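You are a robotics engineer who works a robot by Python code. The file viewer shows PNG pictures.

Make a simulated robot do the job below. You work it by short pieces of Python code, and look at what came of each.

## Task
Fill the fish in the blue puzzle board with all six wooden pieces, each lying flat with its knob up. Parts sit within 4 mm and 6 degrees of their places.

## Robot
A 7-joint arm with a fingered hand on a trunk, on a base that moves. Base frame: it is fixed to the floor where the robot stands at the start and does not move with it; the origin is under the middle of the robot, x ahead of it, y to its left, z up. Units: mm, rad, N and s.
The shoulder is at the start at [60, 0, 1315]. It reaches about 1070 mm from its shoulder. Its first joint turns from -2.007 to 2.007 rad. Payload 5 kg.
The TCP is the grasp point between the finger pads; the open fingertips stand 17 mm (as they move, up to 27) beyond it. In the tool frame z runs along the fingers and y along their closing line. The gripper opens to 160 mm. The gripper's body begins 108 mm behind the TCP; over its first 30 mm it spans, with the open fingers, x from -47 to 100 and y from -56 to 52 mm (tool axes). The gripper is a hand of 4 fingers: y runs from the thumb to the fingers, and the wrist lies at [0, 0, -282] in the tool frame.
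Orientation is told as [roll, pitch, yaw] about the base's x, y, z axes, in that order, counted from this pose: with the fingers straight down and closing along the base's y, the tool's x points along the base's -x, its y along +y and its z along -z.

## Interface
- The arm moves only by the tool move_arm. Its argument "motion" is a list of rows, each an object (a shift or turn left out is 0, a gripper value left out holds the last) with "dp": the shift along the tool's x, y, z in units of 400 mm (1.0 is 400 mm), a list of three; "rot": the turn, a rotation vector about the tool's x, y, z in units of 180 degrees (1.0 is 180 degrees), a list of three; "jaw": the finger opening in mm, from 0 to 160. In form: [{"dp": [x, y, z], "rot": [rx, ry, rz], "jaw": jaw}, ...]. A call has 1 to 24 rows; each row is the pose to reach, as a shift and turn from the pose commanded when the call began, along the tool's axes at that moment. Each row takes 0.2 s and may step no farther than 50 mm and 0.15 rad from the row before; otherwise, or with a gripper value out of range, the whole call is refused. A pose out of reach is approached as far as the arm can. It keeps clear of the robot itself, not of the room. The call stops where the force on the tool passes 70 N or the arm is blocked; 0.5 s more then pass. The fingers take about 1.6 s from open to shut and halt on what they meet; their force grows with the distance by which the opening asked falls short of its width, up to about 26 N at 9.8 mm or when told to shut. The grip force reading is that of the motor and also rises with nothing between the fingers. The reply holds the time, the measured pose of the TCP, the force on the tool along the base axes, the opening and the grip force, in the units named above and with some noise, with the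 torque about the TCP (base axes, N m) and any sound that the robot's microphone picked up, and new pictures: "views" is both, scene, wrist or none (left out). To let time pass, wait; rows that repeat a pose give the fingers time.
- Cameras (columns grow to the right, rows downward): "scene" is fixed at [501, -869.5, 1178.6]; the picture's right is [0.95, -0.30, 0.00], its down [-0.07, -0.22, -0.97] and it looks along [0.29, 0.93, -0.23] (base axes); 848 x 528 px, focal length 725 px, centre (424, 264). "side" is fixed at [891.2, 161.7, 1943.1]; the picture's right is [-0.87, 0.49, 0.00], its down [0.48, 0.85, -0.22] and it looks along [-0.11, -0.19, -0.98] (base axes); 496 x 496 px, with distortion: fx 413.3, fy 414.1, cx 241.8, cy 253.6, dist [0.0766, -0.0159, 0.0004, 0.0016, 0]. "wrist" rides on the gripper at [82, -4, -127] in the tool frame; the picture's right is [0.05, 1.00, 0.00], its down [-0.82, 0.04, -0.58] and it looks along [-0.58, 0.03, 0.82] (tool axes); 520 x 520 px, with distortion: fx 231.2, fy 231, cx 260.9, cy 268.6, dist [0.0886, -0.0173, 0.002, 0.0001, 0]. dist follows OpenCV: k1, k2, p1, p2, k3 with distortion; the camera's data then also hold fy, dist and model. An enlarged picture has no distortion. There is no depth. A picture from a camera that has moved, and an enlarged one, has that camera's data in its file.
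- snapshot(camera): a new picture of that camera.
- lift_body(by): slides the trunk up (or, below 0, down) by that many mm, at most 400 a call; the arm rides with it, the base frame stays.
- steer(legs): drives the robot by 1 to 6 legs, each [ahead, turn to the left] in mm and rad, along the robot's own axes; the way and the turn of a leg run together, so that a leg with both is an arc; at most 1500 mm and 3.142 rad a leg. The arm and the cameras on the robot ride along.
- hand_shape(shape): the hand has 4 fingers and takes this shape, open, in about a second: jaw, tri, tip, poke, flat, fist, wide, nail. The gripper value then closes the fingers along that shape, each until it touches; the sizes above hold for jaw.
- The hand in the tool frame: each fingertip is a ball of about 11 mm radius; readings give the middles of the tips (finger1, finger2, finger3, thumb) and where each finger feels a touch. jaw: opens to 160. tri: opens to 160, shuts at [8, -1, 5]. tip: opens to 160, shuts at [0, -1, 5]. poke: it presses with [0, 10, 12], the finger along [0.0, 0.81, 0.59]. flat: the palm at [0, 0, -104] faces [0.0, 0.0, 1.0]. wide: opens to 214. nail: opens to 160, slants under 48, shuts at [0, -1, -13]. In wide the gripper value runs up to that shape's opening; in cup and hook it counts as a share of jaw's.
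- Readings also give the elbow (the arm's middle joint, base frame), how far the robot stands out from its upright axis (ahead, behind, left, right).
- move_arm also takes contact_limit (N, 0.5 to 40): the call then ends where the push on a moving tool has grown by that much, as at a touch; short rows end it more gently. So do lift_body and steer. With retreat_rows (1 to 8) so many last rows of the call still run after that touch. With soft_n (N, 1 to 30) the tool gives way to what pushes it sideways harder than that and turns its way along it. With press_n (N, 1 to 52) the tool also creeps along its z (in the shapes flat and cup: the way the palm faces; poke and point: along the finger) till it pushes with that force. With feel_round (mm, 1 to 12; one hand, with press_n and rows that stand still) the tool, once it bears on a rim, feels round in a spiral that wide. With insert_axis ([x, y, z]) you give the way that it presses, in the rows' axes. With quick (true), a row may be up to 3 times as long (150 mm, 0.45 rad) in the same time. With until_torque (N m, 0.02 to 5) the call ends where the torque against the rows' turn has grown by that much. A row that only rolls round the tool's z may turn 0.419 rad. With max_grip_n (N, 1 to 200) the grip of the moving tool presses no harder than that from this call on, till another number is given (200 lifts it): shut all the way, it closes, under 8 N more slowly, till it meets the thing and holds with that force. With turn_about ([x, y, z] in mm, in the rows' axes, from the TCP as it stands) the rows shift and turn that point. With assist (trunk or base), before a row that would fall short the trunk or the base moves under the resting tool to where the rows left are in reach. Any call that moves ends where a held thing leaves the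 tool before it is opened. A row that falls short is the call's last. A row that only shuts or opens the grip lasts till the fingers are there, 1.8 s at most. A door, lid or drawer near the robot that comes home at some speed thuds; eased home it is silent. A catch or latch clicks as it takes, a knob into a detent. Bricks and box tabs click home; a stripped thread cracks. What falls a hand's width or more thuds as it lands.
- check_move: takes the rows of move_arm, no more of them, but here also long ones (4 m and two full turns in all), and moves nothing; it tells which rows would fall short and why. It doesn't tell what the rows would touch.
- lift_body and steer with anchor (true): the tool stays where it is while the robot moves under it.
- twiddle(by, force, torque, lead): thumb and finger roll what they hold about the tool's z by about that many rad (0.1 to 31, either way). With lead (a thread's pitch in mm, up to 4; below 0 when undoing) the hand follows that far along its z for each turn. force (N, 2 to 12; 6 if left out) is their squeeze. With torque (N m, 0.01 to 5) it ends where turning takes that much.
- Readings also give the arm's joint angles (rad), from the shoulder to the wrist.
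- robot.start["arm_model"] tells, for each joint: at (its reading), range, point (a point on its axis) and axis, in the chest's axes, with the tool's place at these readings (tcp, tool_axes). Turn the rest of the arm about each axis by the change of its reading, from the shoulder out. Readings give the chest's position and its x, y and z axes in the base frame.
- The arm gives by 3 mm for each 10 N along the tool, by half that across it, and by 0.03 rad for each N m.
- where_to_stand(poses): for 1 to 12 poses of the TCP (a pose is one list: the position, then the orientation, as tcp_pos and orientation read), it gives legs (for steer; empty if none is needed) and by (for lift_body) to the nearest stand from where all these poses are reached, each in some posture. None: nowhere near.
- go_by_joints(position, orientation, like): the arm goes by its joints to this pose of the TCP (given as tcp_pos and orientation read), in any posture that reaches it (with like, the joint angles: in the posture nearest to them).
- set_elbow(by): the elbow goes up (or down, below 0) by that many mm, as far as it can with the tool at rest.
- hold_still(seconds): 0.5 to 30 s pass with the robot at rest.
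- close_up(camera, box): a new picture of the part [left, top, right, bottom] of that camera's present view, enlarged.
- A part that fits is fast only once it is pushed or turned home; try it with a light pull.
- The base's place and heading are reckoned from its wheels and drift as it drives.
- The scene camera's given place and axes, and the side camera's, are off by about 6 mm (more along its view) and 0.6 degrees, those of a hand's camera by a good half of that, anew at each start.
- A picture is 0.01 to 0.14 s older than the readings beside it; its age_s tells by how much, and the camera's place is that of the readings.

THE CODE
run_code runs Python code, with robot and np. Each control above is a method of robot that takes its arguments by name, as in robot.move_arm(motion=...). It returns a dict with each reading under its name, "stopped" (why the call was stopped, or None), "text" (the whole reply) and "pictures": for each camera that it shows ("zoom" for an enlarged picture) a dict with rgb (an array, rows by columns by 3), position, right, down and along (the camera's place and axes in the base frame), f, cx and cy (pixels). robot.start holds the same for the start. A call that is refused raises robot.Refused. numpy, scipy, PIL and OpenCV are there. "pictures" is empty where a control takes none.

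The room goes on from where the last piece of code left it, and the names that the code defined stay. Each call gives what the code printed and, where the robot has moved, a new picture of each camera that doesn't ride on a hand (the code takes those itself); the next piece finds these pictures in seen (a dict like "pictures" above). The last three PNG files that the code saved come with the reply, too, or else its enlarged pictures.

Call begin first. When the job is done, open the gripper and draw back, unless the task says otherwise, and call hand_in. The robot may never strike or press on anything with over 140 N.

Request:
begin()

```text
The code runs in /workdir/runs/start0.
t: 0.0
tcp_pos: [401.2, -324.7, 1050.9]
orientation: [-0.001, -0.001, 0.0]
ft_force: [0.1, 0.3, 0.2]
ft_torque: [-0.01, -0.01, 0.03]
finger_gap: 160.0
grip_force: 0.0
shape: jaw
fingertips: [[30.8, 89.6, 7.2], [-0.2, 89.9, 7.2], [-29.5, 89.6, 7.4], [0.2, -92.4, 4.6]]
joint angles: [0.742, 0.51, -0.024, 2.053, -0.15, 0.672, -2.525]
elbow: [223.4, -151.8, 1634.0]
trunk travel left (down, up): [-924.0, 66.0]
robot x, y, heading: [2.4, 0.8, 0.001]
stands out: [467.0, 302.0, 345.0, 434.0]
chest position: [-0.8, 0.4, 1321.5]
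chest axes: [[1.0, 0.0, 0.0002], [0.0, 1.0, -0.0003], [-0.0002, 0.0003, 1.0]]
at 0 s; pictures: scene, side
```

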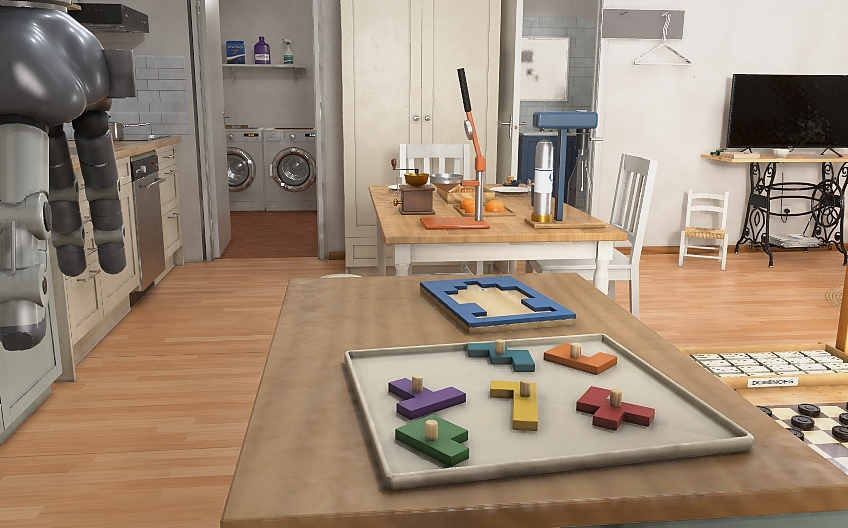

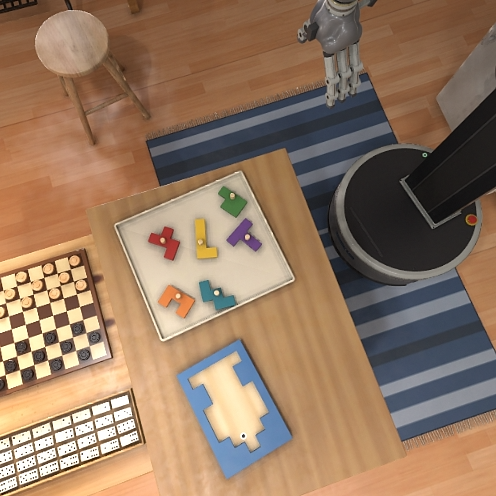

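```python
import numpy as np, cv2
from PIL import Image
print(robot.start.keys())
print(robot.start['arm_model'])
for k,v in robot.start['pictures'].items():
    print(k,{a:b for a,b in v.items() if a!='rgb'})
r1=robot.close_up(camera='side',box=[160,330,310,480])
Image.fromarray(r1['pictures']['zoom']['rgb']).save('z1.png')
r2=robot.close_up(camera='side',box=[130,170,290,330])
Image.fromarray(r2['pictures']['zoom']['rgb']).save('z2.png')
r3=robot.close_up(camera='scene',box=[400,250,600,350])
Image.fromarray(r3['pictures']['zoom']['rgb']).save('z3.png')
for r in (r1,r2,r3):
    print({a:b for a,b in r['pictures']['zoom'].items() if a!='rgb'}, r['pictures']['zoom']['rgb'].shape)
```

```text
dict_keys(['stopped', 'text', 't', 'tcp_pos', 'orientation', 'ft_force', 'ft_torque', 'finger_gap', 'grip_force', 'shape', 'fingertips', 'joint angles', 'elbow', 'trunk travel left (down, up)', 'robot x, y, heading', 'stands out', 'chest position', 'chest axes', 'pictures', 'arm_model'])
{'at': [0.74211, 0.50964, -0.02443, 2.05268, -0.1508, 0.6723, -2.52584], 'range': [[-1.95477, 1.95477], [-0.31416, 2.70526], [-2.56563, 2.56563], [0.03491, 2.56563], [-2.86234, 2.86234], [-2.86234, 2.86234], [-3.00197, 3.00197]], 'point': [[60.2, -0.4, -105.9], [60.3, -0.4, -5.9], [102.0, -38.7, 95.4], [224.2, -152.2, 312.4], [297.2, -223.3, 228.8], [401.0, -326.4, 5.0], [401.0, -326.4, -65.0]], 'axis': [[-0.0002, 0.0003, -1.0], [0.6759, 0.737, 0.0001], [0.3598, -0.3301, 0.8727], [0.6914, 0.7224, -0.0118], [0.3884, -0.3855, -0.837], [0.7069, 0.5003, -0.4999], [0.0001, 0.0004, -1.0]], 'slides': [False, False, False, False, False, False, False], 'tcp': [401.0, -326.3, -276.7], 'tool_axes': [[-1.0, 0.0, -0.0001], [0.0, 1.0, 0.0004], [0.0001, 0.0004, -1.0]]}
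scene {'position': array([ 501. , -869.5, 1178.6]), 'right': array([ 0.9538, -0.3005,  0.    ]), 'down': array([-0.0684, -0.2172, -0.9737]), 'along': array([ 0.2927,  0.9287, -0.2277]), 'f': 725.3, 'cx': 424.0, 'cy': 264.0, 'age_s': 0.099}
wrist {'position': array([ 319.3, -329.7, 1178.7]), 'right': array([-5.110e-02,  9.987e-01,  4.000e-04]), 'down': array([0.8146, 0.0414, 0.5784]), 'along': array([ 0.5777,  0.0299, -0.8157]), 'f': 231.2, 'cx': 260.9, 'cy': 268.6, 'fy': 231.0, 'dist': array([ 0.0886, -0.0173,  0.002 ,  0.0001,  0.    ]), 'model': 'radial', 'age_s': 0.037}
side {'position': array([ 891.2,  161.7, 1943.1]), 'right': array([-0.8722,  0.4891,  0.    ]), 'down': array([ 0.4773,  0.8512, -0.2182]), 'along': array([-0.1067, -0.1904, -0.9759]), 'f': 413.3, 'cx': 241.8, 'cy': 253.6, 'fy': 414.1, 'dist': array([ 0.0766, -0.0159,  0.0004,  0.0016,  0.    ]), 'model': 'radial', 'age_s': 0.108}
{'position': array([ 891.2,  161.7, 1943.1]), 'right': array([-0.8722,  0.4891,  0.    ]), 'down': array([ 0.4773,  0.8512, -0.2182]), 'along': array([-0.1067, -0.1904, -0.9759]), 'f': 1373.6, 'cx': 270.6, 'cy': -245.9, 'age_s': 0.108} (496, 496, 3)
{'position': array([ 891.2,  161.7, 1943.1]), 'right': array([-0.8722,  0.4891,  0.    ]), 'down': array([ 0.4773,  0.8512, -0.2182]), 'along': array([-0.1067, -0.1904, -0.9759]), 'f': 1285.1, 'cx': 346.1, 'cy': 259.0, 'age_s': 0.108} (496, 496, 3)
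{'position': array([ 501. , -869.5, 1178.6]), 'right': array([ 0.9538, -0.3005,  0.    ]), 'down': array([-0.0684, -0.2172, -0.9737]), 'along': array([ 0.2927,  0.9287, -0.2277]), 'f': 3075.4, 'cx': 101.8, 'cy': 111.4, 'age_s': 0.099} (528, 848, 3)
at 0 s; pictures: z1.png, z2.png, z3.png
```

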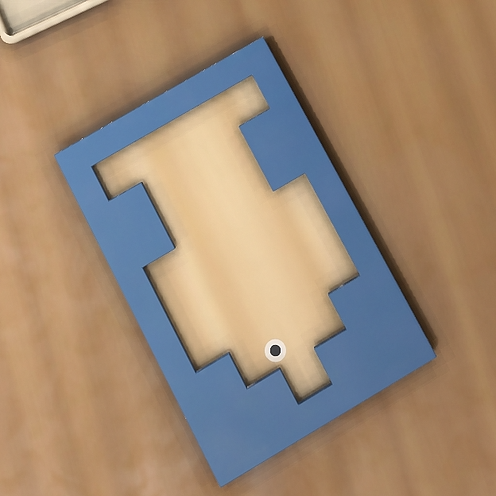

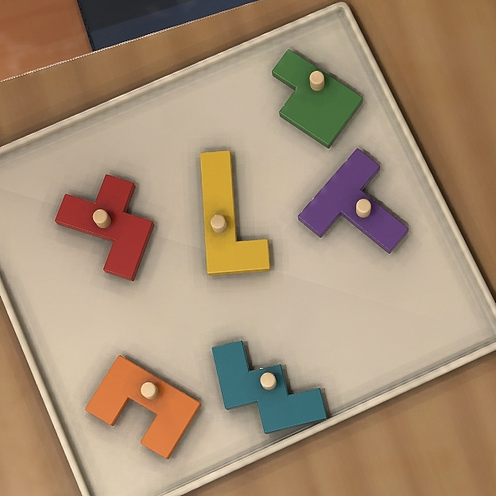

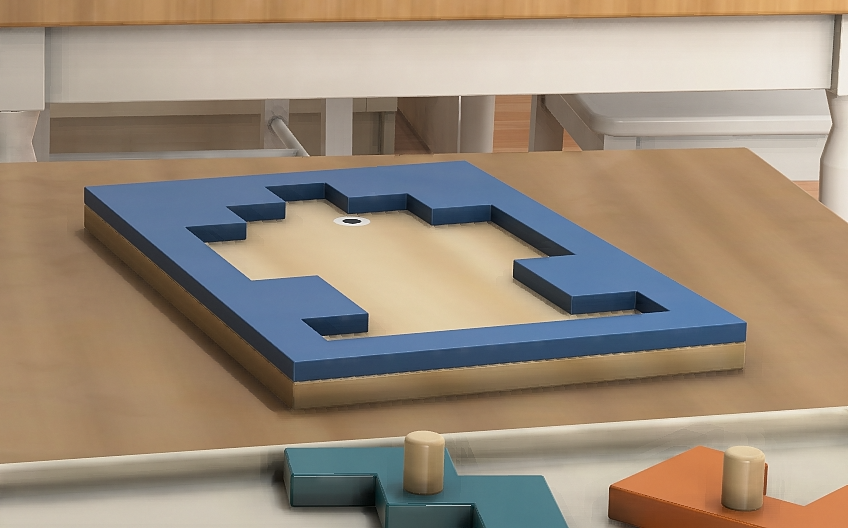

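```python
import pickle
Z={}
def cu(cam,box,name):
    r=robot.close_up(camera=cam,box=box)
    p=r['pictures']['zoom']; Z[name]=p
    Image.fromarray(p['rgb']).save(name+'.png'); return p
cu('scene',[370,320,530,420],'s1')
cu('scene',[520,320,680,440],'s2')
cu('scene',[370,380,550,490],'s3')
```

```text
at 0 s; pictures: s1.png, s2.png, s3.png
```

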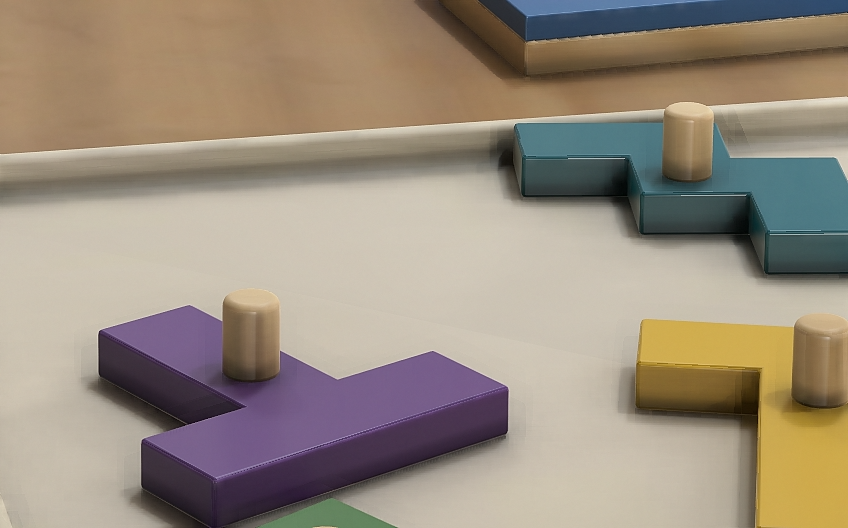

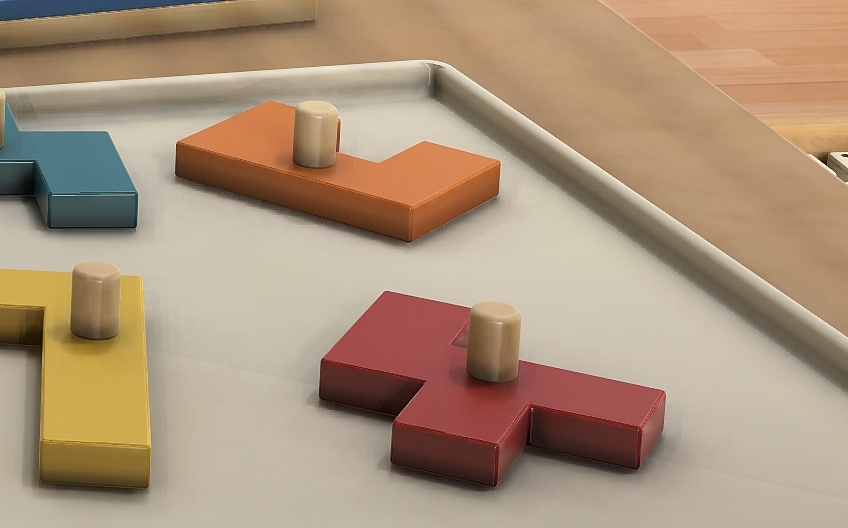

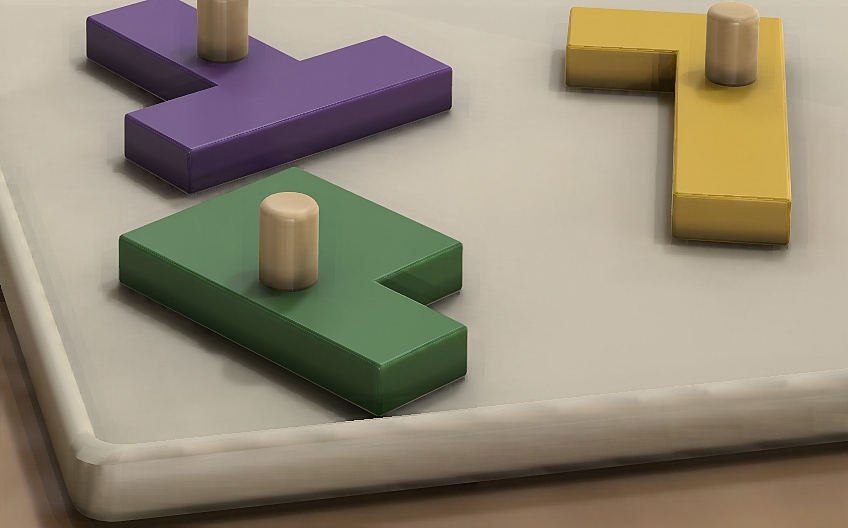

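```python
Z['z1']=r1['pictures']['zoom'];Z['z2']=r2['pictures']['zoom'];Z['z3']=r3['pictures']['zoom']
def ray(p,uv):
    uv=np.array(uv,float).reshape(-1,2)
    K=np.array([[p['f'],0,p['cx']],[0,p.get('fy',p['f']),p['cy']],[0,0,1]])
    if 'dist' in p:
        n=cv2.undistortPointsIter(uv.reshape(-1,1,2),K,np.array(p['dist']),None,None,(3,50,1e-9)).reshape(-1,2)
    else:
        n=np.c_[(uv[:,0]-K[0,2])/K[0,0],(uv[:,1]-K[1,2])/K[1,1]]
    d=n[:,:1]*p['right']+n[:,1:]*p['down']+p['along']
    return d/np.linalg.norm(d,axis=1,keepdims=True)
def onz(p,uv,z):
    d=ray(p,uv); t=(z-p['position'][2])/d[:,2]
    return p['position']+d*t[:,None]
def proj(p,X):
    X=np.array(X,float).reshape(-1,3)-p['position']
    c=np.c_[X@p['right'],X@p['down'],X@p['along']]
    K=np.array([[p['f'],0,p['cx']],[0,p.get('fy',p['f']),p['cy']],[0,0,1]])
    return cv2.projectPoints(c,np.zeros(3),np.zeros(3),K,np.array(p.get('dist',np.zeros(5)),float))[0].reshape(-1,2)
def tri(obs):
    A=np.zeros((3,3));b=np.zeros(3)
    for p,uv in obs:
        d=ray(p,uv)[0];M=np.eye(3)-np.outer(d,d);A+=M;b+=M@p['position']
    X=np.linalg.solve(A,b)
    res=[np.linalg.norm(np.cross(X-p['position'],ray(p,uv)[0])) for p,uv in obs]
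    return X.round(1),np.round(res,1)
print('T',tri([(Z['z2'],(363,208)),(Z['s1'],(251,297))]))
print('W',tri([(Z['z2'],(267,381)),(Z['s1'],(689,108))]))
print('L',tri([(Z['z2'],(218,222)),(Z['s2'],(96,269))]))
print('F',tri([(Z['z2'],(100,217)),(Z['s2'],(495,311))]))
print('U',tri([(Z['z2'],(148,390)),(Z['s2'],(316,107))]))
print('P',tri([(Z['z2'],(317,78)),(Z['s3'],(289,202))]))
for a,b in [((263,37),(294,362)),((55,154),(746,322)),((220,486),(466,161)),((434,353),(85,187))]:
    print('board',tri([(Z['z1'],a),(Z['z3'],b)]))
print('eye',tri([(Z['z1'],(275,351)),(Z['z3'],(352,221))]))
for a,b in [((201,152),(41,441)),((230,151),(150,446)),((208,273),(142,277))][2:]:
    print('L corner',tri([(Z['z2'],a),(Z['s2'],b)]))
print(tri([(Z['z2'],(201,152)),(Z['s2'],(150,446))]),tri([(Z['z2'],(230,151)),(Z['s2'],(41,441))]))
```

```text
T (array([737.8, -85.3, 848.5]), array([1.8, 1.8]))
W (array([885. ,   7.2, 847.6]), array([2.5, 2.5]))
L (array([ 855.4, -137.1,  847.8]), array([2.3, 2.3]))
F (array([ 943.7, -192.4,  846.7]), array([2.2, 2.2]))
U (array([977.4, -36.2, 846.6]), array([2.6, 2.6]))
P (array([ 714.6, -210.8,  849.3]), array([1.9, 1.9]))
board (array([890.3, 141.2, 831.2]), array([3.2, 3.2]))
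board (array([1075.5,  139.4,  829.6]), array([3.4, 3.4]))
board (array([1078.4,  410.2,  828.7]), array([4.1, 4.1]))
board (array([892.1, 408.5, 831.5]), array([3.6, 3.6]))
eye (array([997.2, 349.9, 822. ]), array([3.8, 3.8]))
L corner (array([ 884.8, -105.5,  829.3]), array([2.7, 2.7]))
(array([ 837.6, -207.1,  830.4]), array([2.4, 2.4])) (array([ 814. , -195.1,  829.8]), array([2., 2.]))
at 0 s; pictures: none, as the robot has not moved
```

```python
def rect(p,z,x0,x1,y0,y1,s=2.0):
    # image: right = +x, up = +y
    xs=np.arange(x0,x1,1/s); ys=np.arange(y1,y0,-1/s)
    X,Y=np.meshgrid(xs,ys)
    uv=proj(p,np.c_[X.ravel(),Y.ravel(),np.full(X.size,z)]).astype(np.float32)-0.5*0
    return cv2.remap(p['rgb'],uv[:,0].reshape(X.shape),uv[:,1].reshape(X.shape),cv2.INTER_CUBIC)
S=robot.start['pictures']['side']
print(onz(S,[(287,149),(406,456),(88,207)],812))
print(onz(S,[(241,171),(294,281),(163,340),(115,225)],825))
Image.fromarray(rect(Z['z2'],829.5,650,1060,-270,80,2.2)).save('a.png')
Image.fromarray(rect(Z['z1'],830,860,1110,120,430,2.5)).save('b.png')
Image.fromarray(robot.start['pictures']['wrist']['rgb']).resize((1040,1040)).save('c.png')
```

```text
[[ 496.62360884 -269.41629036  812.        ]
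 [ 664.48477283  583.78765284  812.        ]
 [1083.42975994 -391.83674262  812.        ]]
[[ 651.50500858 -270.78802419  825.        ]
 [ 682.218156     79.77325231  825.        ]
 [1063.99719163   44.97699241  825.        ]
 [1038.47629069 -301.45543054  825.        ]]
at 0 s; pictures: a.png, b.png, c.png
```

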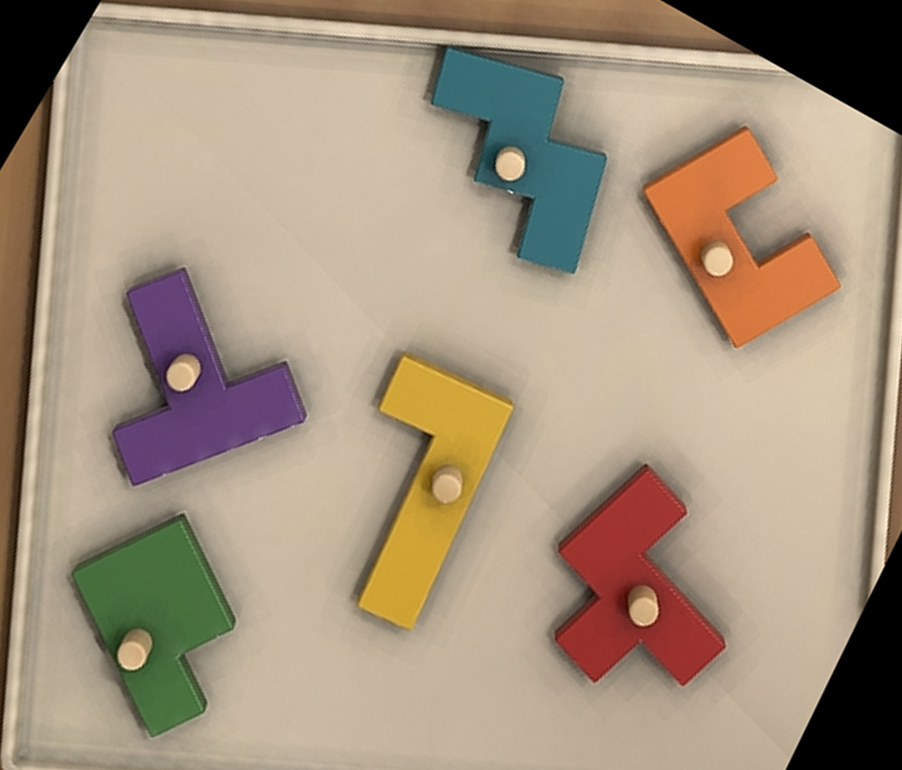

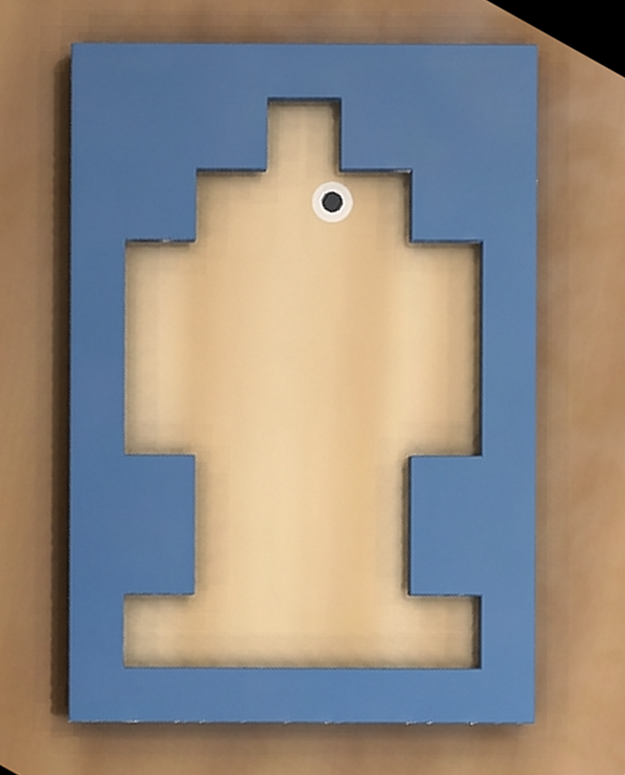

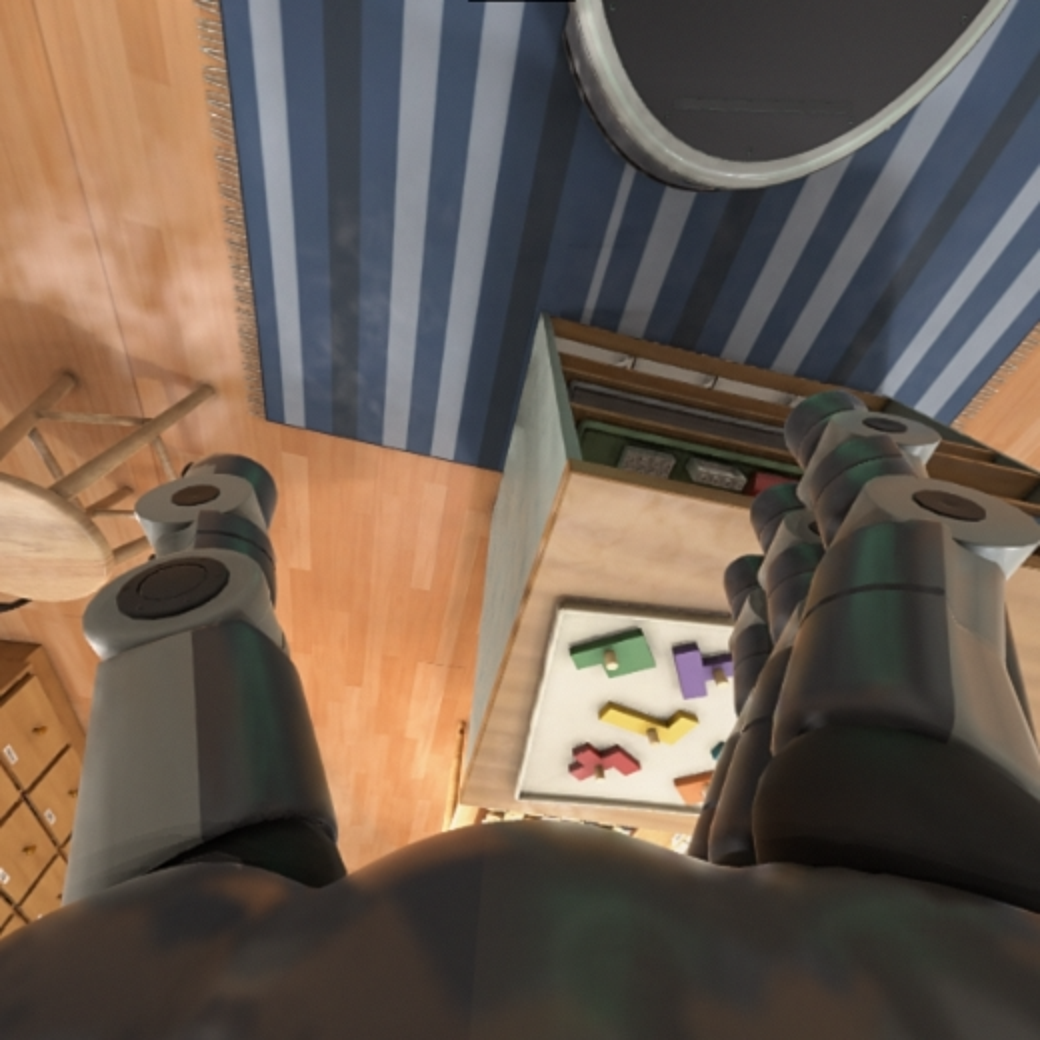

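```python
SH={'L':[(0,0),(0,1),(-1,1),(0,-1),(0,-2)],
'F':[(0,0),(-1,0),(0,-1),(0,1),(1,1)],
'P':[(0,0),(0,-1),(0,1),(1,0),(1,1)],
'T':[(0,0),(0,1),(-1,-1),(0,-1),(1,-1)],
'U':[(0,0),(0,1),(1,1),(0,-1),(1,-1)],
'W':[(0,0),(0,1),(-1,1),(1,0),(1,-1)]}
TH0={'L':-25,'F':45,'P':28,'T':21,'U':30,'W':-15}
rows=[5,3,3,5,5,5,3,1]
FISH={(i,j) for j,w in enumerate(rows) for i in range(-(w//2),w//2+1)}
def rotc(c,k):
    for _ in range(k%4): c=[(-y,x) for x,y in c]
    return c
sols=[]
def solve(free,left,cur):
    if not left: sols.append(dict(cur)); return
    t=min(free,key=lambda c:(c[1],c[0]))
    for n in left:
        for k in range(4):
            c=rotc(SH[n],k)
            for a in c:
                o=(t[0]-a[0],t[1]-a[1]); cc={(x+o[0],y+o[1]) for x,y in c}
                if cc<=free:
                    cur[n]=(k,o); solve(free-cc,left-{n},cur); del cur[n]
solve(FISH,set(SH),{})
for s in sols:
    print(s,{n:((s[n][0]*90-TH0[n]+180)%360-180) for n in s})
    g={}
    for n,(k,o) in s.items():
        for x,y in rotc(SH[n],k): g[(x+o[0],y+o[1])]=n if (x,y)==(0,0) else n.lower()
    for j in range(7,-1,-1): print(' '.join(g.get((i,j),'.') for i in range(-2,3)))
print(robot.where_to_stand(poses=[[715,-210,838,0,0,0],[944,-192,838,0,0,0],[977,-36,900,0,0,0],[985,360,900,0,0,0],[1040,300,900,0,0,0]]))
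```

```text
{'W': (3, (-1, 1)), 'T': (0, (1, 1)), 'L': (1, (0, 3)), 'P': (0, (-2, 4)), 'U': (1, (1, 4)), 'F': (3, (0, 6))} {'W': -75, 'T': -21, 'L': 115, 'P': -28, 'U': 60, 'F': -135}
. . f . .
. f F f .
p p u f u
P p u U u
p l L l l
. l w t .
. W w T .
w w t t t
{'stopped': None, 'text': 'legs: None\nby: None', 'legs': None, 'by': None, 'pictures': {}}
at 0 s; pictures: scene, side
```

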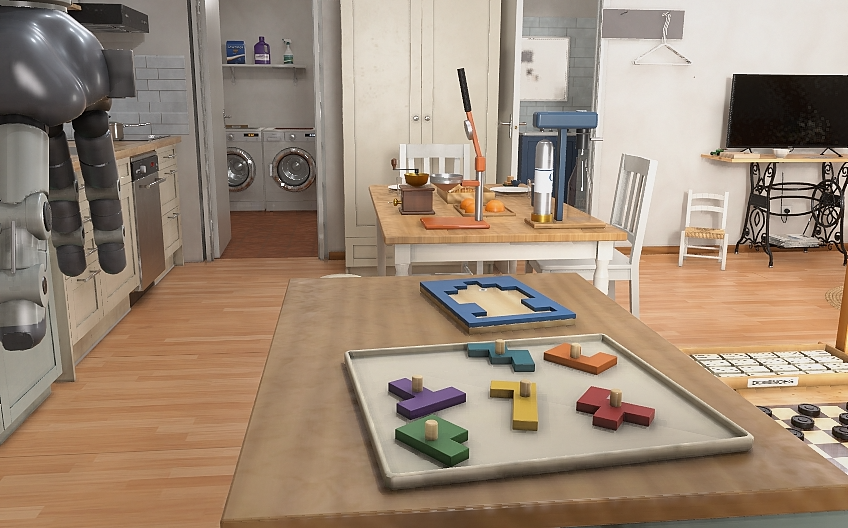

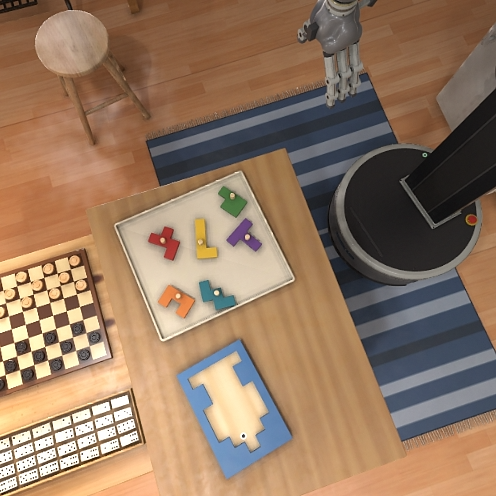

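```python
SOL=sols[0]
PICK={'T':(737.8,-85.3),'W':(885,7.2),'L':(855.4,-137.1),'F':(943.7,-192.4),'U':(977.4,-36.2),'P':(714.6,-210.8)}
PL={n:(981.3+28.3*SOL[n][1][0],177.6+28.3*SOL[n][1][1]) for n in SOL}
for n in PICK:
    a=robot.where_to_stand(poses=[[*PICK[n],838,0,0,0]]); b=robot.where_to_stand(poses=[[*PL[n],838,0,0,0]])
    c=robot.where_to_stand(poses=[[*PICK[n],838,0,0,0],[*PL[n],838,0,0,0]])
    print(n,a['legs'],a['by'],'|',b['legs'],b['by'],'|',c['legs'],c['by'])
c=robot.where_to_stand(poses=[[*PICK[n],838,0,0,0] for n in PICK]+[[*PL[n],838,0,0,0] for n in PICK]);print(c)
cu('side',[320,130,496,306],'base')
```

```text
T [[75.0, 0.0]] -100.0 | [[0.0, 0.895], [480.2, 0.0], [0.0, -0.895]] -200.0 | [[0.0, 0.895], [480.2, 0.0], [0.0, -0.895]] -100.0
W [[225.0, 0.0]] 0.0 | [[0.0, 0.895], [480.2, 0.0], [0.0, -0.895]] -100.0 | [[0.0, 0.588], [270.4, 0.0], [0.0, -0.588]] -100.0
L [[225.0, 0.0]] 0.0 | [[0.0, 0.895], [480.2, 0.0], [0.0, -0.895]] -200.0 | [[0.0, 0.321], [237.2, 0.0], [0.0, -0.321]] -100.0
F [[0.0, -0.321], [237.2, 0.0], [0.0, 0.321]] -200.0 | [[0.0, 0.895], [480.2, 0.0], [0.0, -0.895]] -100.0 | [[0.0, 0.588], [270.4, 0.0], [0.0, -0.588]] -200.0
U [[225.0, 0.0]] -100.0 | [[0.0, 0.895], [480.2, 0.0], [0.0, -0.895]] -200.0 | [[0.0, 0.895], [480.2, 0.0], [0.0, -0.895]] -200.0
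P [[0.0, -0.785], [106.1, 0.0], [0.0, 0.785]] 0.0 | [[0.0, 0.895], [480.2, 0.0], [0.0, -0.895]] 0.0 | [[0.0, 0.785], [318.2, 0.0], [0.0, -0.785]] -100.0
{'stopped': None, 'text': 'legs: [[0.0, 0.588], [270.4, 0.0], [0.0, -0.588]]\nby: -200.0', 'legs': [[0.0, 0.588], [270.4, 0.0], [0.0, -0.588]], 'by': -200.0, 'pictures': {}}
at 0 s; pictures: scene, side, base.png
```

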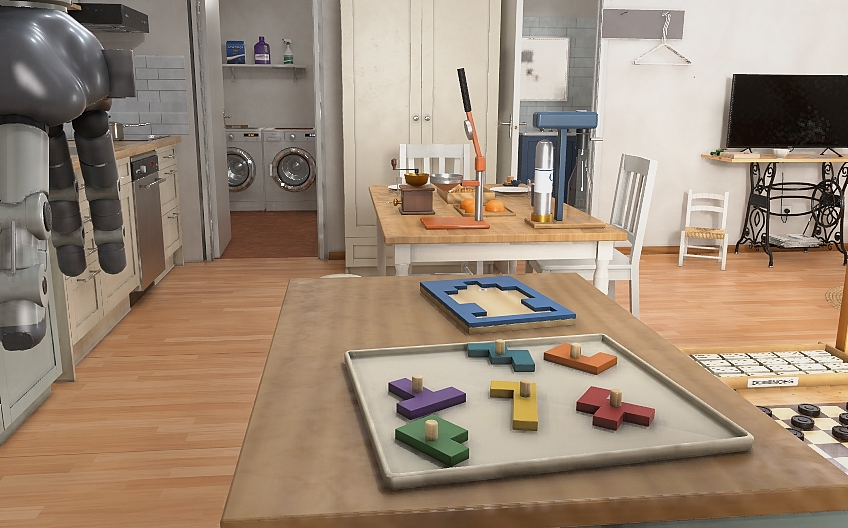

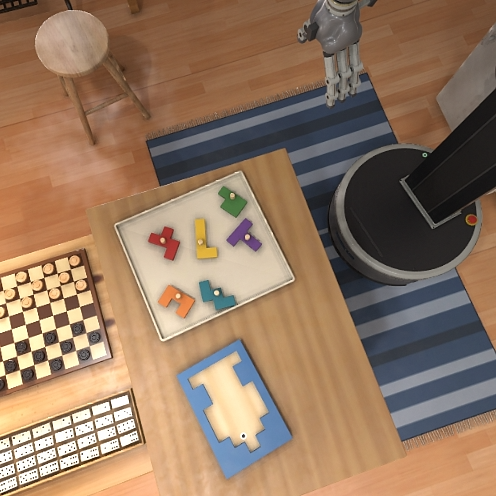

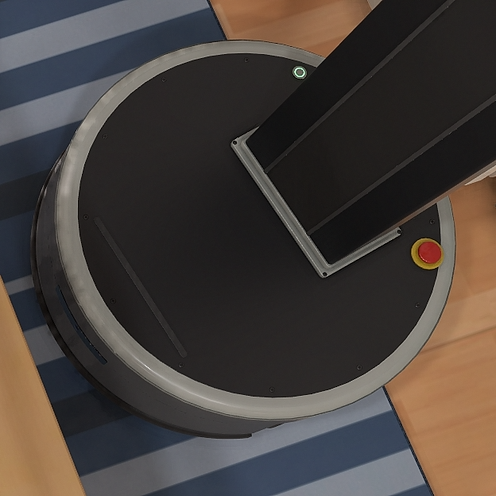

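```python
W0=robot.start['pictures']['wrist']
print('cab floor',onz(W0,[(274,159),(350,177),(440,198)],0))
print('cab top',onz(W0,[(284,231),(375,248),(231,402)],812))
pb=Z['base']
for z in (250,300,350):
    P=onz(pb,[(57,205),(245,40),(455,240),(270,422),(110,350),(125,85),(390,375)],z)
    A=np.c_[2*P[:,:2],np.ones(len(P))]; s=np.linalg.lstsq(A,(P[:,:2]**2).sum(1),rcond=None)[0]
    print(z,s[:2],np.sqrt(s[2]+s[0]**2+s[1]**2))
print(onz(pb,[(30,240),(60,350),(240,438)],50))
from scipy.spatial.transform import Rotation as Rot
AM=robot.start['arm_model']
def fk(q):
    R=np.eye(3);t=np.zeros(3); pts=[]
    for i in range(7):
        a=np.array(AM['axis'][i]);p=np.array(AM['point'][i])
        pts.append(R@p+t)
        Ri=Rot.from_rotvec(a/np.linalg.norm(a)*(q[i]-AM['at'][i])).as_matrix()
        t=R@(p-Ri@p)+t;R=R@Ri
    return R@np.array(AM['tcp'])+t, R@np.array(AM['tool_axes']).T, pts
from scipy.optimize import least_squares
R0=np.diag([-1.,1,-1])
def Rof(o): return Rot.from_euler('xyz',o).as_matrix()@R0
lo,hi=np.array(AM['range']).T
def ik(pc,Rc,q0):
    def f(q):
        p,R,_=fk(q); return np.r_[p-pc,300*Rot.from_matrix(Rc.T@R).as_rotvec(),0.5*(q-q0),5*q[2]]
    s=least_squares(f,np.clip(q0,lo+1e-3,hi-1e-3),bounds=(lo,hi)); return s.x,np.linalg.norm(s.fun[:6])
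for base in [(225,150),(245,120)]:
  for n in PICK:
    for P in (PICK[n],PL[n]):
        q,e=ik(np.array([P[0]-base[0],P[1]-base[1],845-1130]),Rof([0,0,0]),np.array([0,1.,0,1.2,0,1,-1.8]))
        print(base,n,q.round(2),round(e,1))
```

```text
cab floor [[ 530.36215473 -257.84545536    0.        ]
 [ 593.79800742  112.31879631    0.        ]
 [ 680.0580115   575.04344012    0.        ]]
cab top [[ 496.8008759  -280.23451466  812.        ]
 [ 523.05808572 -114.09594452  812.        ]
 [1095.3204498  -383.68627921  812.        ]]
250 [-0.67683508  9.37861272] 298.316536384282
300 [25.66174017 13.87691132] 289.50676329396595
350 [52.00031542 18.37520993] 280.6969902036502
[[ 239.42829196 -171.18593598   50.        ]
 [ 296.44908737   14.2529346    50.        ]
 [ 119.83649759  280.78869532   50.        ]]
(225, 150) T [ 0.48  0.59 -0.    1.93 -0.19  0.72 -2.24] 0.0
(225, 150) T [-0.08  1.08 -0.    0.97 -0.36  1.29 -1.85] 0.0
(225, 150) W [ 0.23  0.79 -0.    1.53 -0.25  0.95 -2.06] 0.0
(225, 150) W [-0.09  0.91 -0.    1.29 -0.29  1.09 -1.78] 0.0
(225, 150) L [ 0.46  0.84 -0.    1.44 -0.27  1.01 -2.31] 0.0
(225, 150) L [-0.16  1.01 -0.    1.11 -0.33  1.21 -1.74] 0.0
(225, 150) F [ 0.48  1.13 -0.    0.86 -0.38  1.36 -2.43] 0.0
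(225, 150) F [-0.28  1.07 -0.    0.99 -0.35  1.27 -1.65] 0.0
(225, 150) U [ 0.26  1.04 -0.    1.04 -0.34  1.25 -2.18] 0.0
(225, 150) U [-0.19  1.12 -0.    0.89 -0.37  1.34 -1.76] 0.0
(225, 150) P [ 0.7   0.68 -0.    1.75 -0.21  0.82 -2.49] 0.0
(225, 150) P [-0.22  0.88 -0.    1.37 -0.28  1.05 -1.64] 0.0
(245, 120) T [ 0.44  0.54 -0.    2.03 -0.17  0.66 -2.19] 0.0
(245, 120) T [-0.12  1.02 -0.    1.08 -0.33  1.22 -1.79] 0.0
(245, 120) W [ 0.19  0.74 -0.    1.64 -0.23  0.89 -2.  ] 0.0
(245, 120) W [-0.13  0.87 -0.    1.37 -0.28  1.05 -1.72] 0.0
(245, 120) L [ 0.43  0.77 -0.    1.57 -0.24  0.93 -2.25] 0.0
(245, 120) L [-0.21  0.97 -0.    1.19 -0.31  1.16 -1.68] 0.0
(245, 120) F [ 0.45  1.03 -0.    1.07 -0.34  1.22 -2.36] 0.0
(245, 120) F [-0.33  1.03 -0.    1.06 -0.34  1.23 -1.59] 0.0
(245, 120) U [ 0.23  0.97 -0.    1.19 -0.31  1.15 -2.11] 0.0
(245, 120) U [-0.24  1.07 -0.    0.98 -0.35  1.28 -1.69] 0.0
(245, 120) P [ 0.68  0.62 -0.    1.87 -0.19  0.75 -2.45] 0.0
(245, 120) P [-0.27  0.85 -0.    1.42 -0.27  1.02 -1.57] 0.0
at 0 s; pictures: none, as the robot has not moved
```

```python
def show(r,keys=('stopped','t','tcp_pos','orientation','ft_force','ft_torque','finger_gap','grip_force','joint angles')):
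    print({k:r.get(k) for k in keys})
r=robot.steer(legs=[[0,0.528],[276,0],[0,-0.528]])
print(r['text'])
```

```text
t: 5.0
tcp_pos: [632.5, -187.8, 1054.3]
orientation: [0.0, 0.0, -0.006]
ft_force: [0.0, -0.5, 0.2]
ft_torque: [-0.02, 0.02, 0.01]
finger_gap: 160.0
grip_force: 0.0
shape: jaw
fingertips: [[30.8, 90.0, 6.3], [-0.4, 90.4, 5.8], [-30.1, 89.4, 6.0], [0.2, -92.4, 4.6]]
joint angles: [0.744, 0.501, -0.023, 2.053, -0.154, 0.684, -2.529]
elbow: [453.4, -12.2, 1637.6]
trunk travel left (down, up): [-924.0, 66.0]
robot x, y, heading: [233.7, 139.1, -0.007]
stands out: [468.0, 302.0, 345.0, 434.0]
chest position: [233.1, 140.9, 1322.1]
chest axes: [[1.0, -0.0065, -0.0002], [0.0065, 1.0, -0.0002], [0.0002, 0.0002, 1.0]]
at 5 s; pictures: scene, side
```

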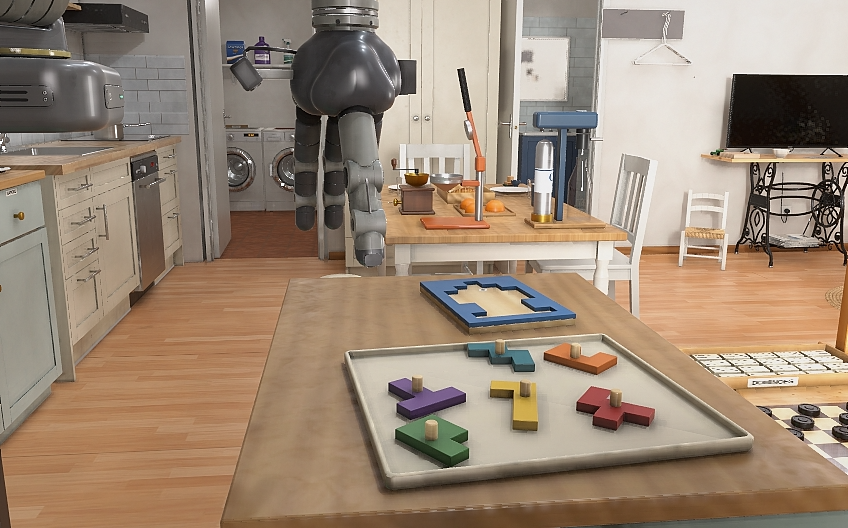

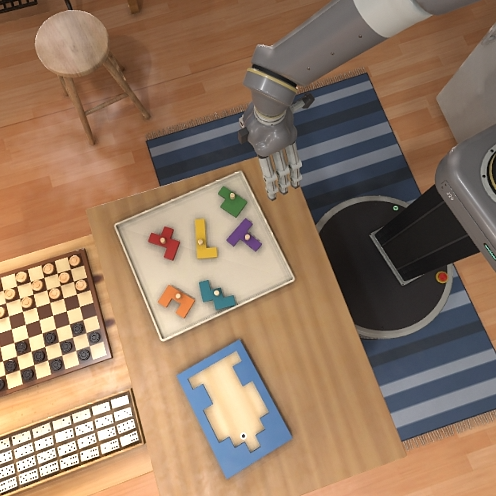

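```python
r=robot.lift_body(by=-180,anchor=True); show(r); print(r['chest position'])
ST={'r':r}
def cur():
    r=ST['r']; return np.array(r['tcp_pos']),Rof(r['orientation'])
def mv(rows,**kw):
    r=robot.move_arm(motion=rows,**kw); ST['r']=r
    if r['stopped']: print('STOPPED:',r['stopped'])
    return r
def jaw(g,n=1,**kw): return mv([{'jaw':g}]*n,**kw)
for s in ('tri','tip'):
    r=robot.hand_shape(shape=s); ST['r']=r; print(s,r['fingertips'],r['finger_gap'])
    for g in (40,13):
        r=jaw(g,2,views='wrist'); print(g,r['fingertips'],r['finger_gap'],r['grip_force'])
    a=cu('scene',[270,90,450,280],'h_'+s)
    im=np.hstack([cv2.resize(r['pictures']['wrist']['rgb'],(800,800)),cv2.resize(a['rgb'],(int(a['rgb'].shape[1]*800/a['rgb'].shape[0]),800))])
    Image.fromarray(im).save('hh_'+s+'.png')
```

```text
{'stopped': None, 't': 8.2, 'tcp_pos': [634.5, -189.0, 1059.9], 'orientation': [0.0, 0.0, -0.006], 'ft_force': [0.0, 0.0, -0.8], 'ft_torque': [0.01, -0.01, -0.01], 'finger_gap': 160.0, 'grip_force': 0.0, 'joint angles': [0.738, 0.199, -0.028, 1.92, -0.323, 1.201, -2.67]}
[233.5, 139.4, 1141.5]
tri [[30.8, 90.0, 6.3], [-0.4, 90.4, 5.8], [-29.9, 122.9, -12.9], [-0.8, -92.2, 4.3]] 160.0
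40 [[30.0, 30.5, 5.7], [0.3, 30.2, 6.5], [-29.9, 122.9, -12.9], [-0.1, -31.9, 3.5]] 40.8 0.1
13 [[31.1, 16.3, 6.0], [-0.3, 16.2, 5.6], [-29.9, 123.9, -13.6], [0.0, -17.9, 3.7]] 11.7 0.0
tip [[29.5, 120.0, -11.1], [0.1, 89.0, 6.9], [-30.3, 124.7, -15.1], [0.4, -89.5, 5.3]] 160.0
40 [[29.3, 119.3, -9.7], [0.5, 30.0, 6.3], [-30.3, 124.7, -15.1], [0.7, -32.9, 4.1]] 39.4 0.0
13 [[29.9, 124.7, -15.3], [-0.3, 15.8, 6.3], [-30.1, 122.2, -11.7], [-0.1, -19.7, 3.3]] 14.0 0.0
at 20 s; pictures: scene, side, h_tri.png, h_tip.png
```

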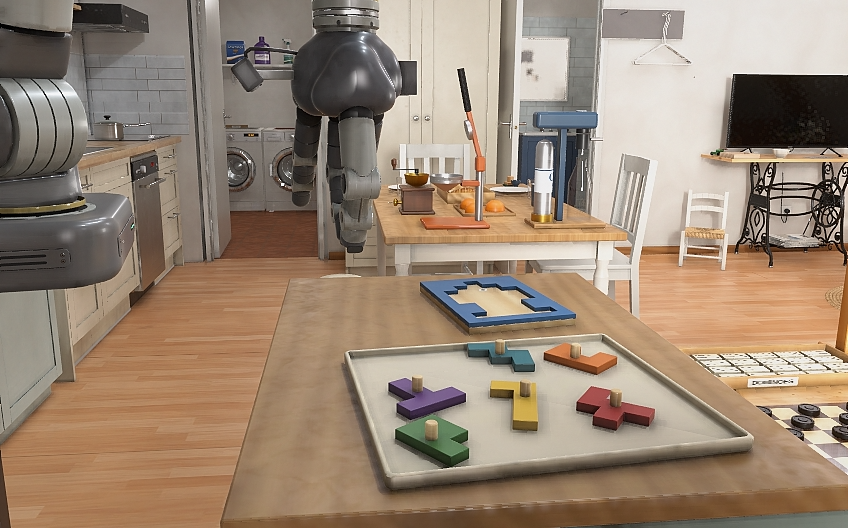

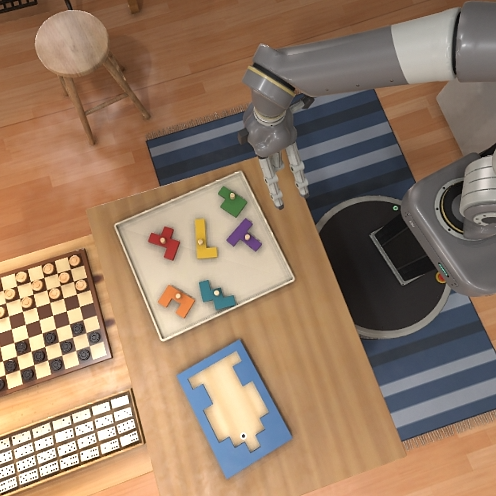

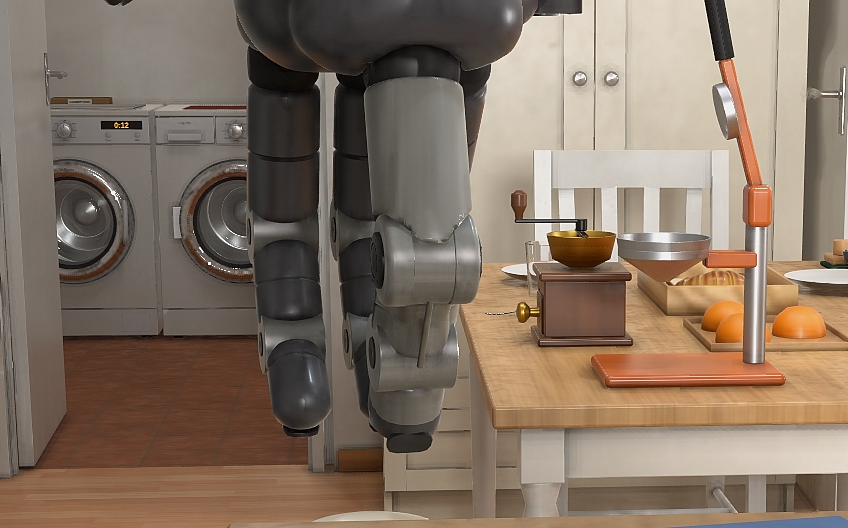

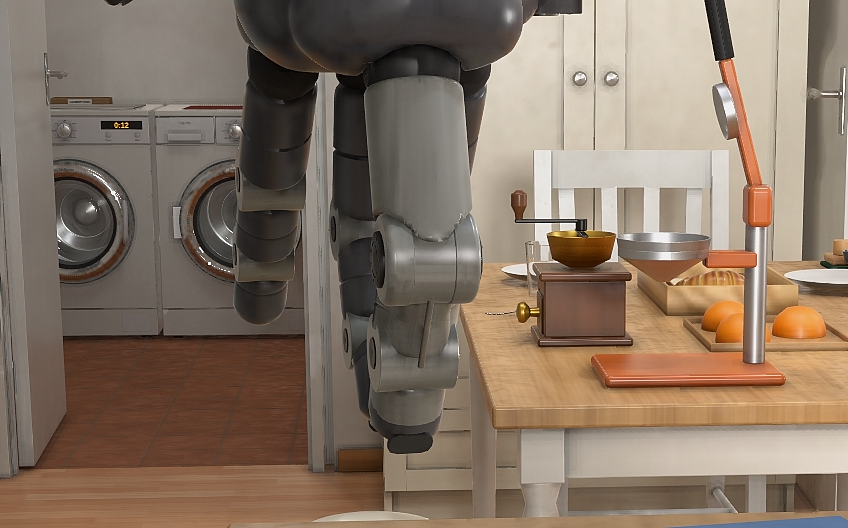

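View /workdir/runs/start0/hh_tip.png

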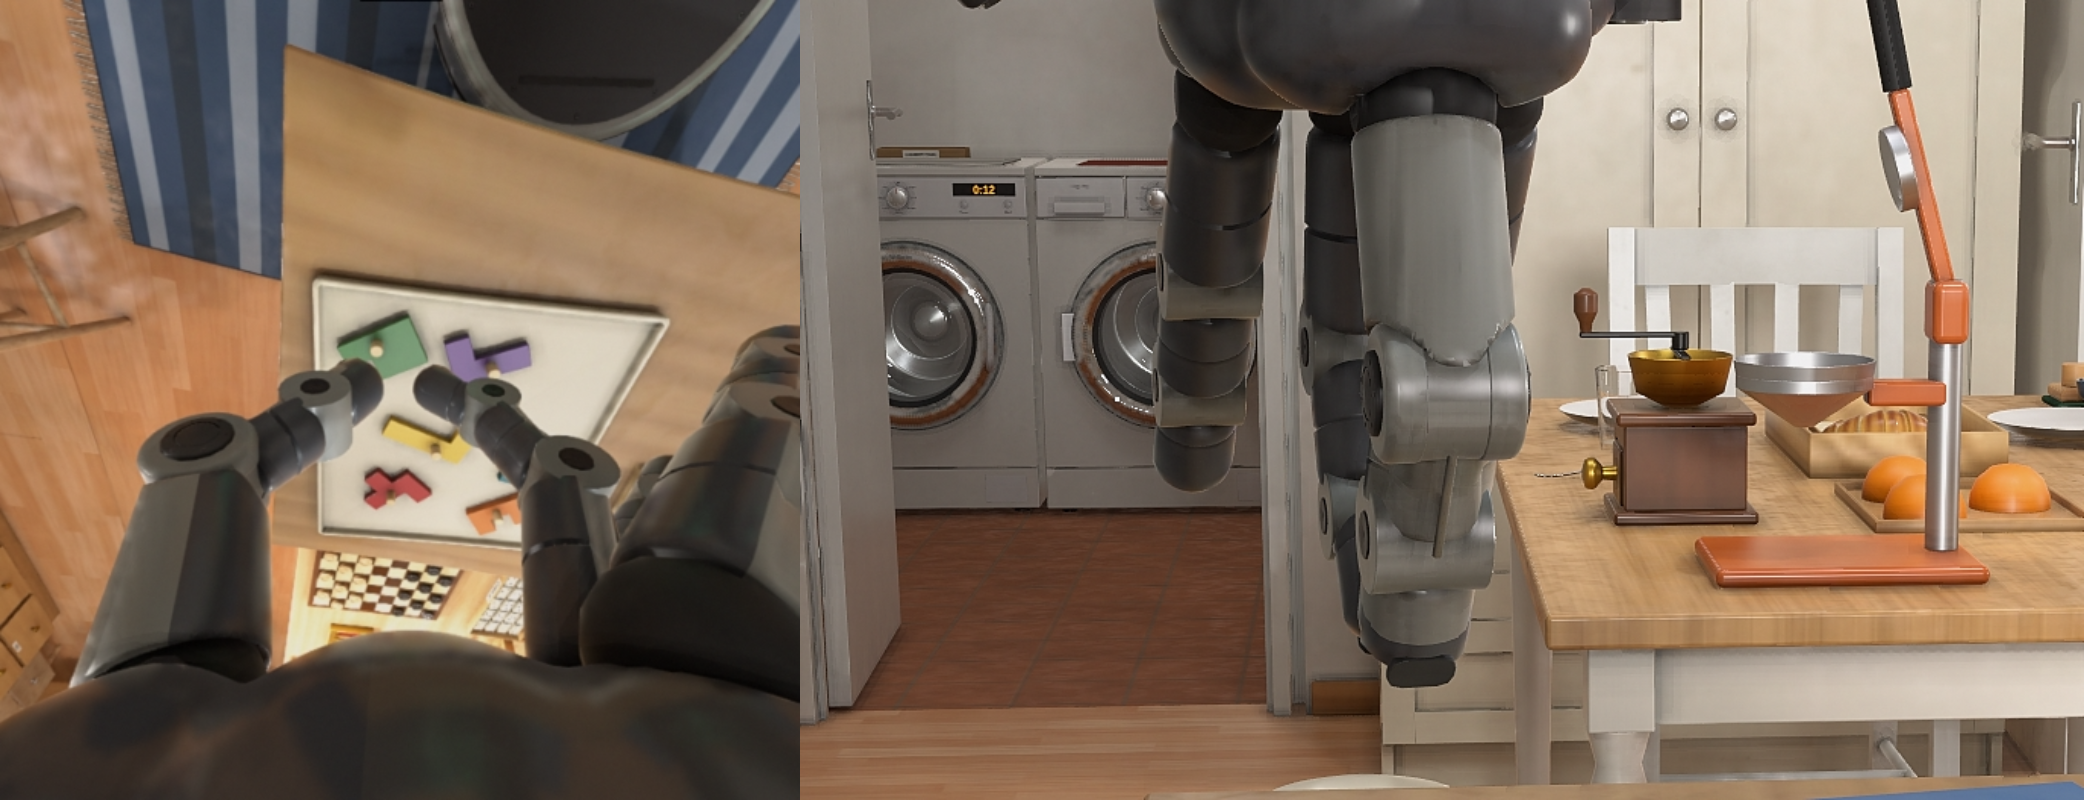

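```python
a=cu('wrist',[200,200,330,330],'w1')
r=robot.hand_shape(shape='nail'); ST['r']=r
for g in (48,30,13):
    r=jaw(g,2); print(g,r['fingertips'],r['finger_gap'],r['grip_force'])
b=cu('wrist',[200,200,330,330],'w2')
r=robot.hand_shape(shape='tip'); ST['r']=r
r=jaw(30,2); print(r['fingertips'],r['finger_gap'])
print({k:v for k,v in a.items() if k!='rgb'})
```

```text
48 [[29.9, 124.7, -15.3], [-0.9, 33.8, -12.2], [-29.8, 122.9, -12.8], [0.0, -36.2, -12.9]] 48.6 0.0
30 [[29.9, 124.7, -15.3], [-0.2, 25.4, -12.8], [-29.7, 120.1, -11.3], [0.6, -28.2, -13.1]] 28.9 0.1
13 [[30.2, 120.5, -11.7], [-0.1, 16.7, -12.1], [-29.8, 122.0, -12.5], [0.7, -18.7, -14.5]] 12.6 0.2
[[29.7, 123.4, -15.3], [0.7, 24.7, 6.4], [-30.4, 124.0, -15.0], [0.4, -28.1, 3.4]] 30.9
{'position': array([ 550.9, -191.3, 1180.7]), 'right': array([-4.770e-02,  9.988e-01,  8.000e-04]), 'down': array([0.8154, 0.0385, 0.5776]), 'along': array([ 0.577 ,  0.0282, -0.8162]), 'f': 930.2, 'cx': 243.8, 'cy': 274.7, 'age_s': 0.023}
at 31 s; pictures: scene, side, w1.png, w2.png
```

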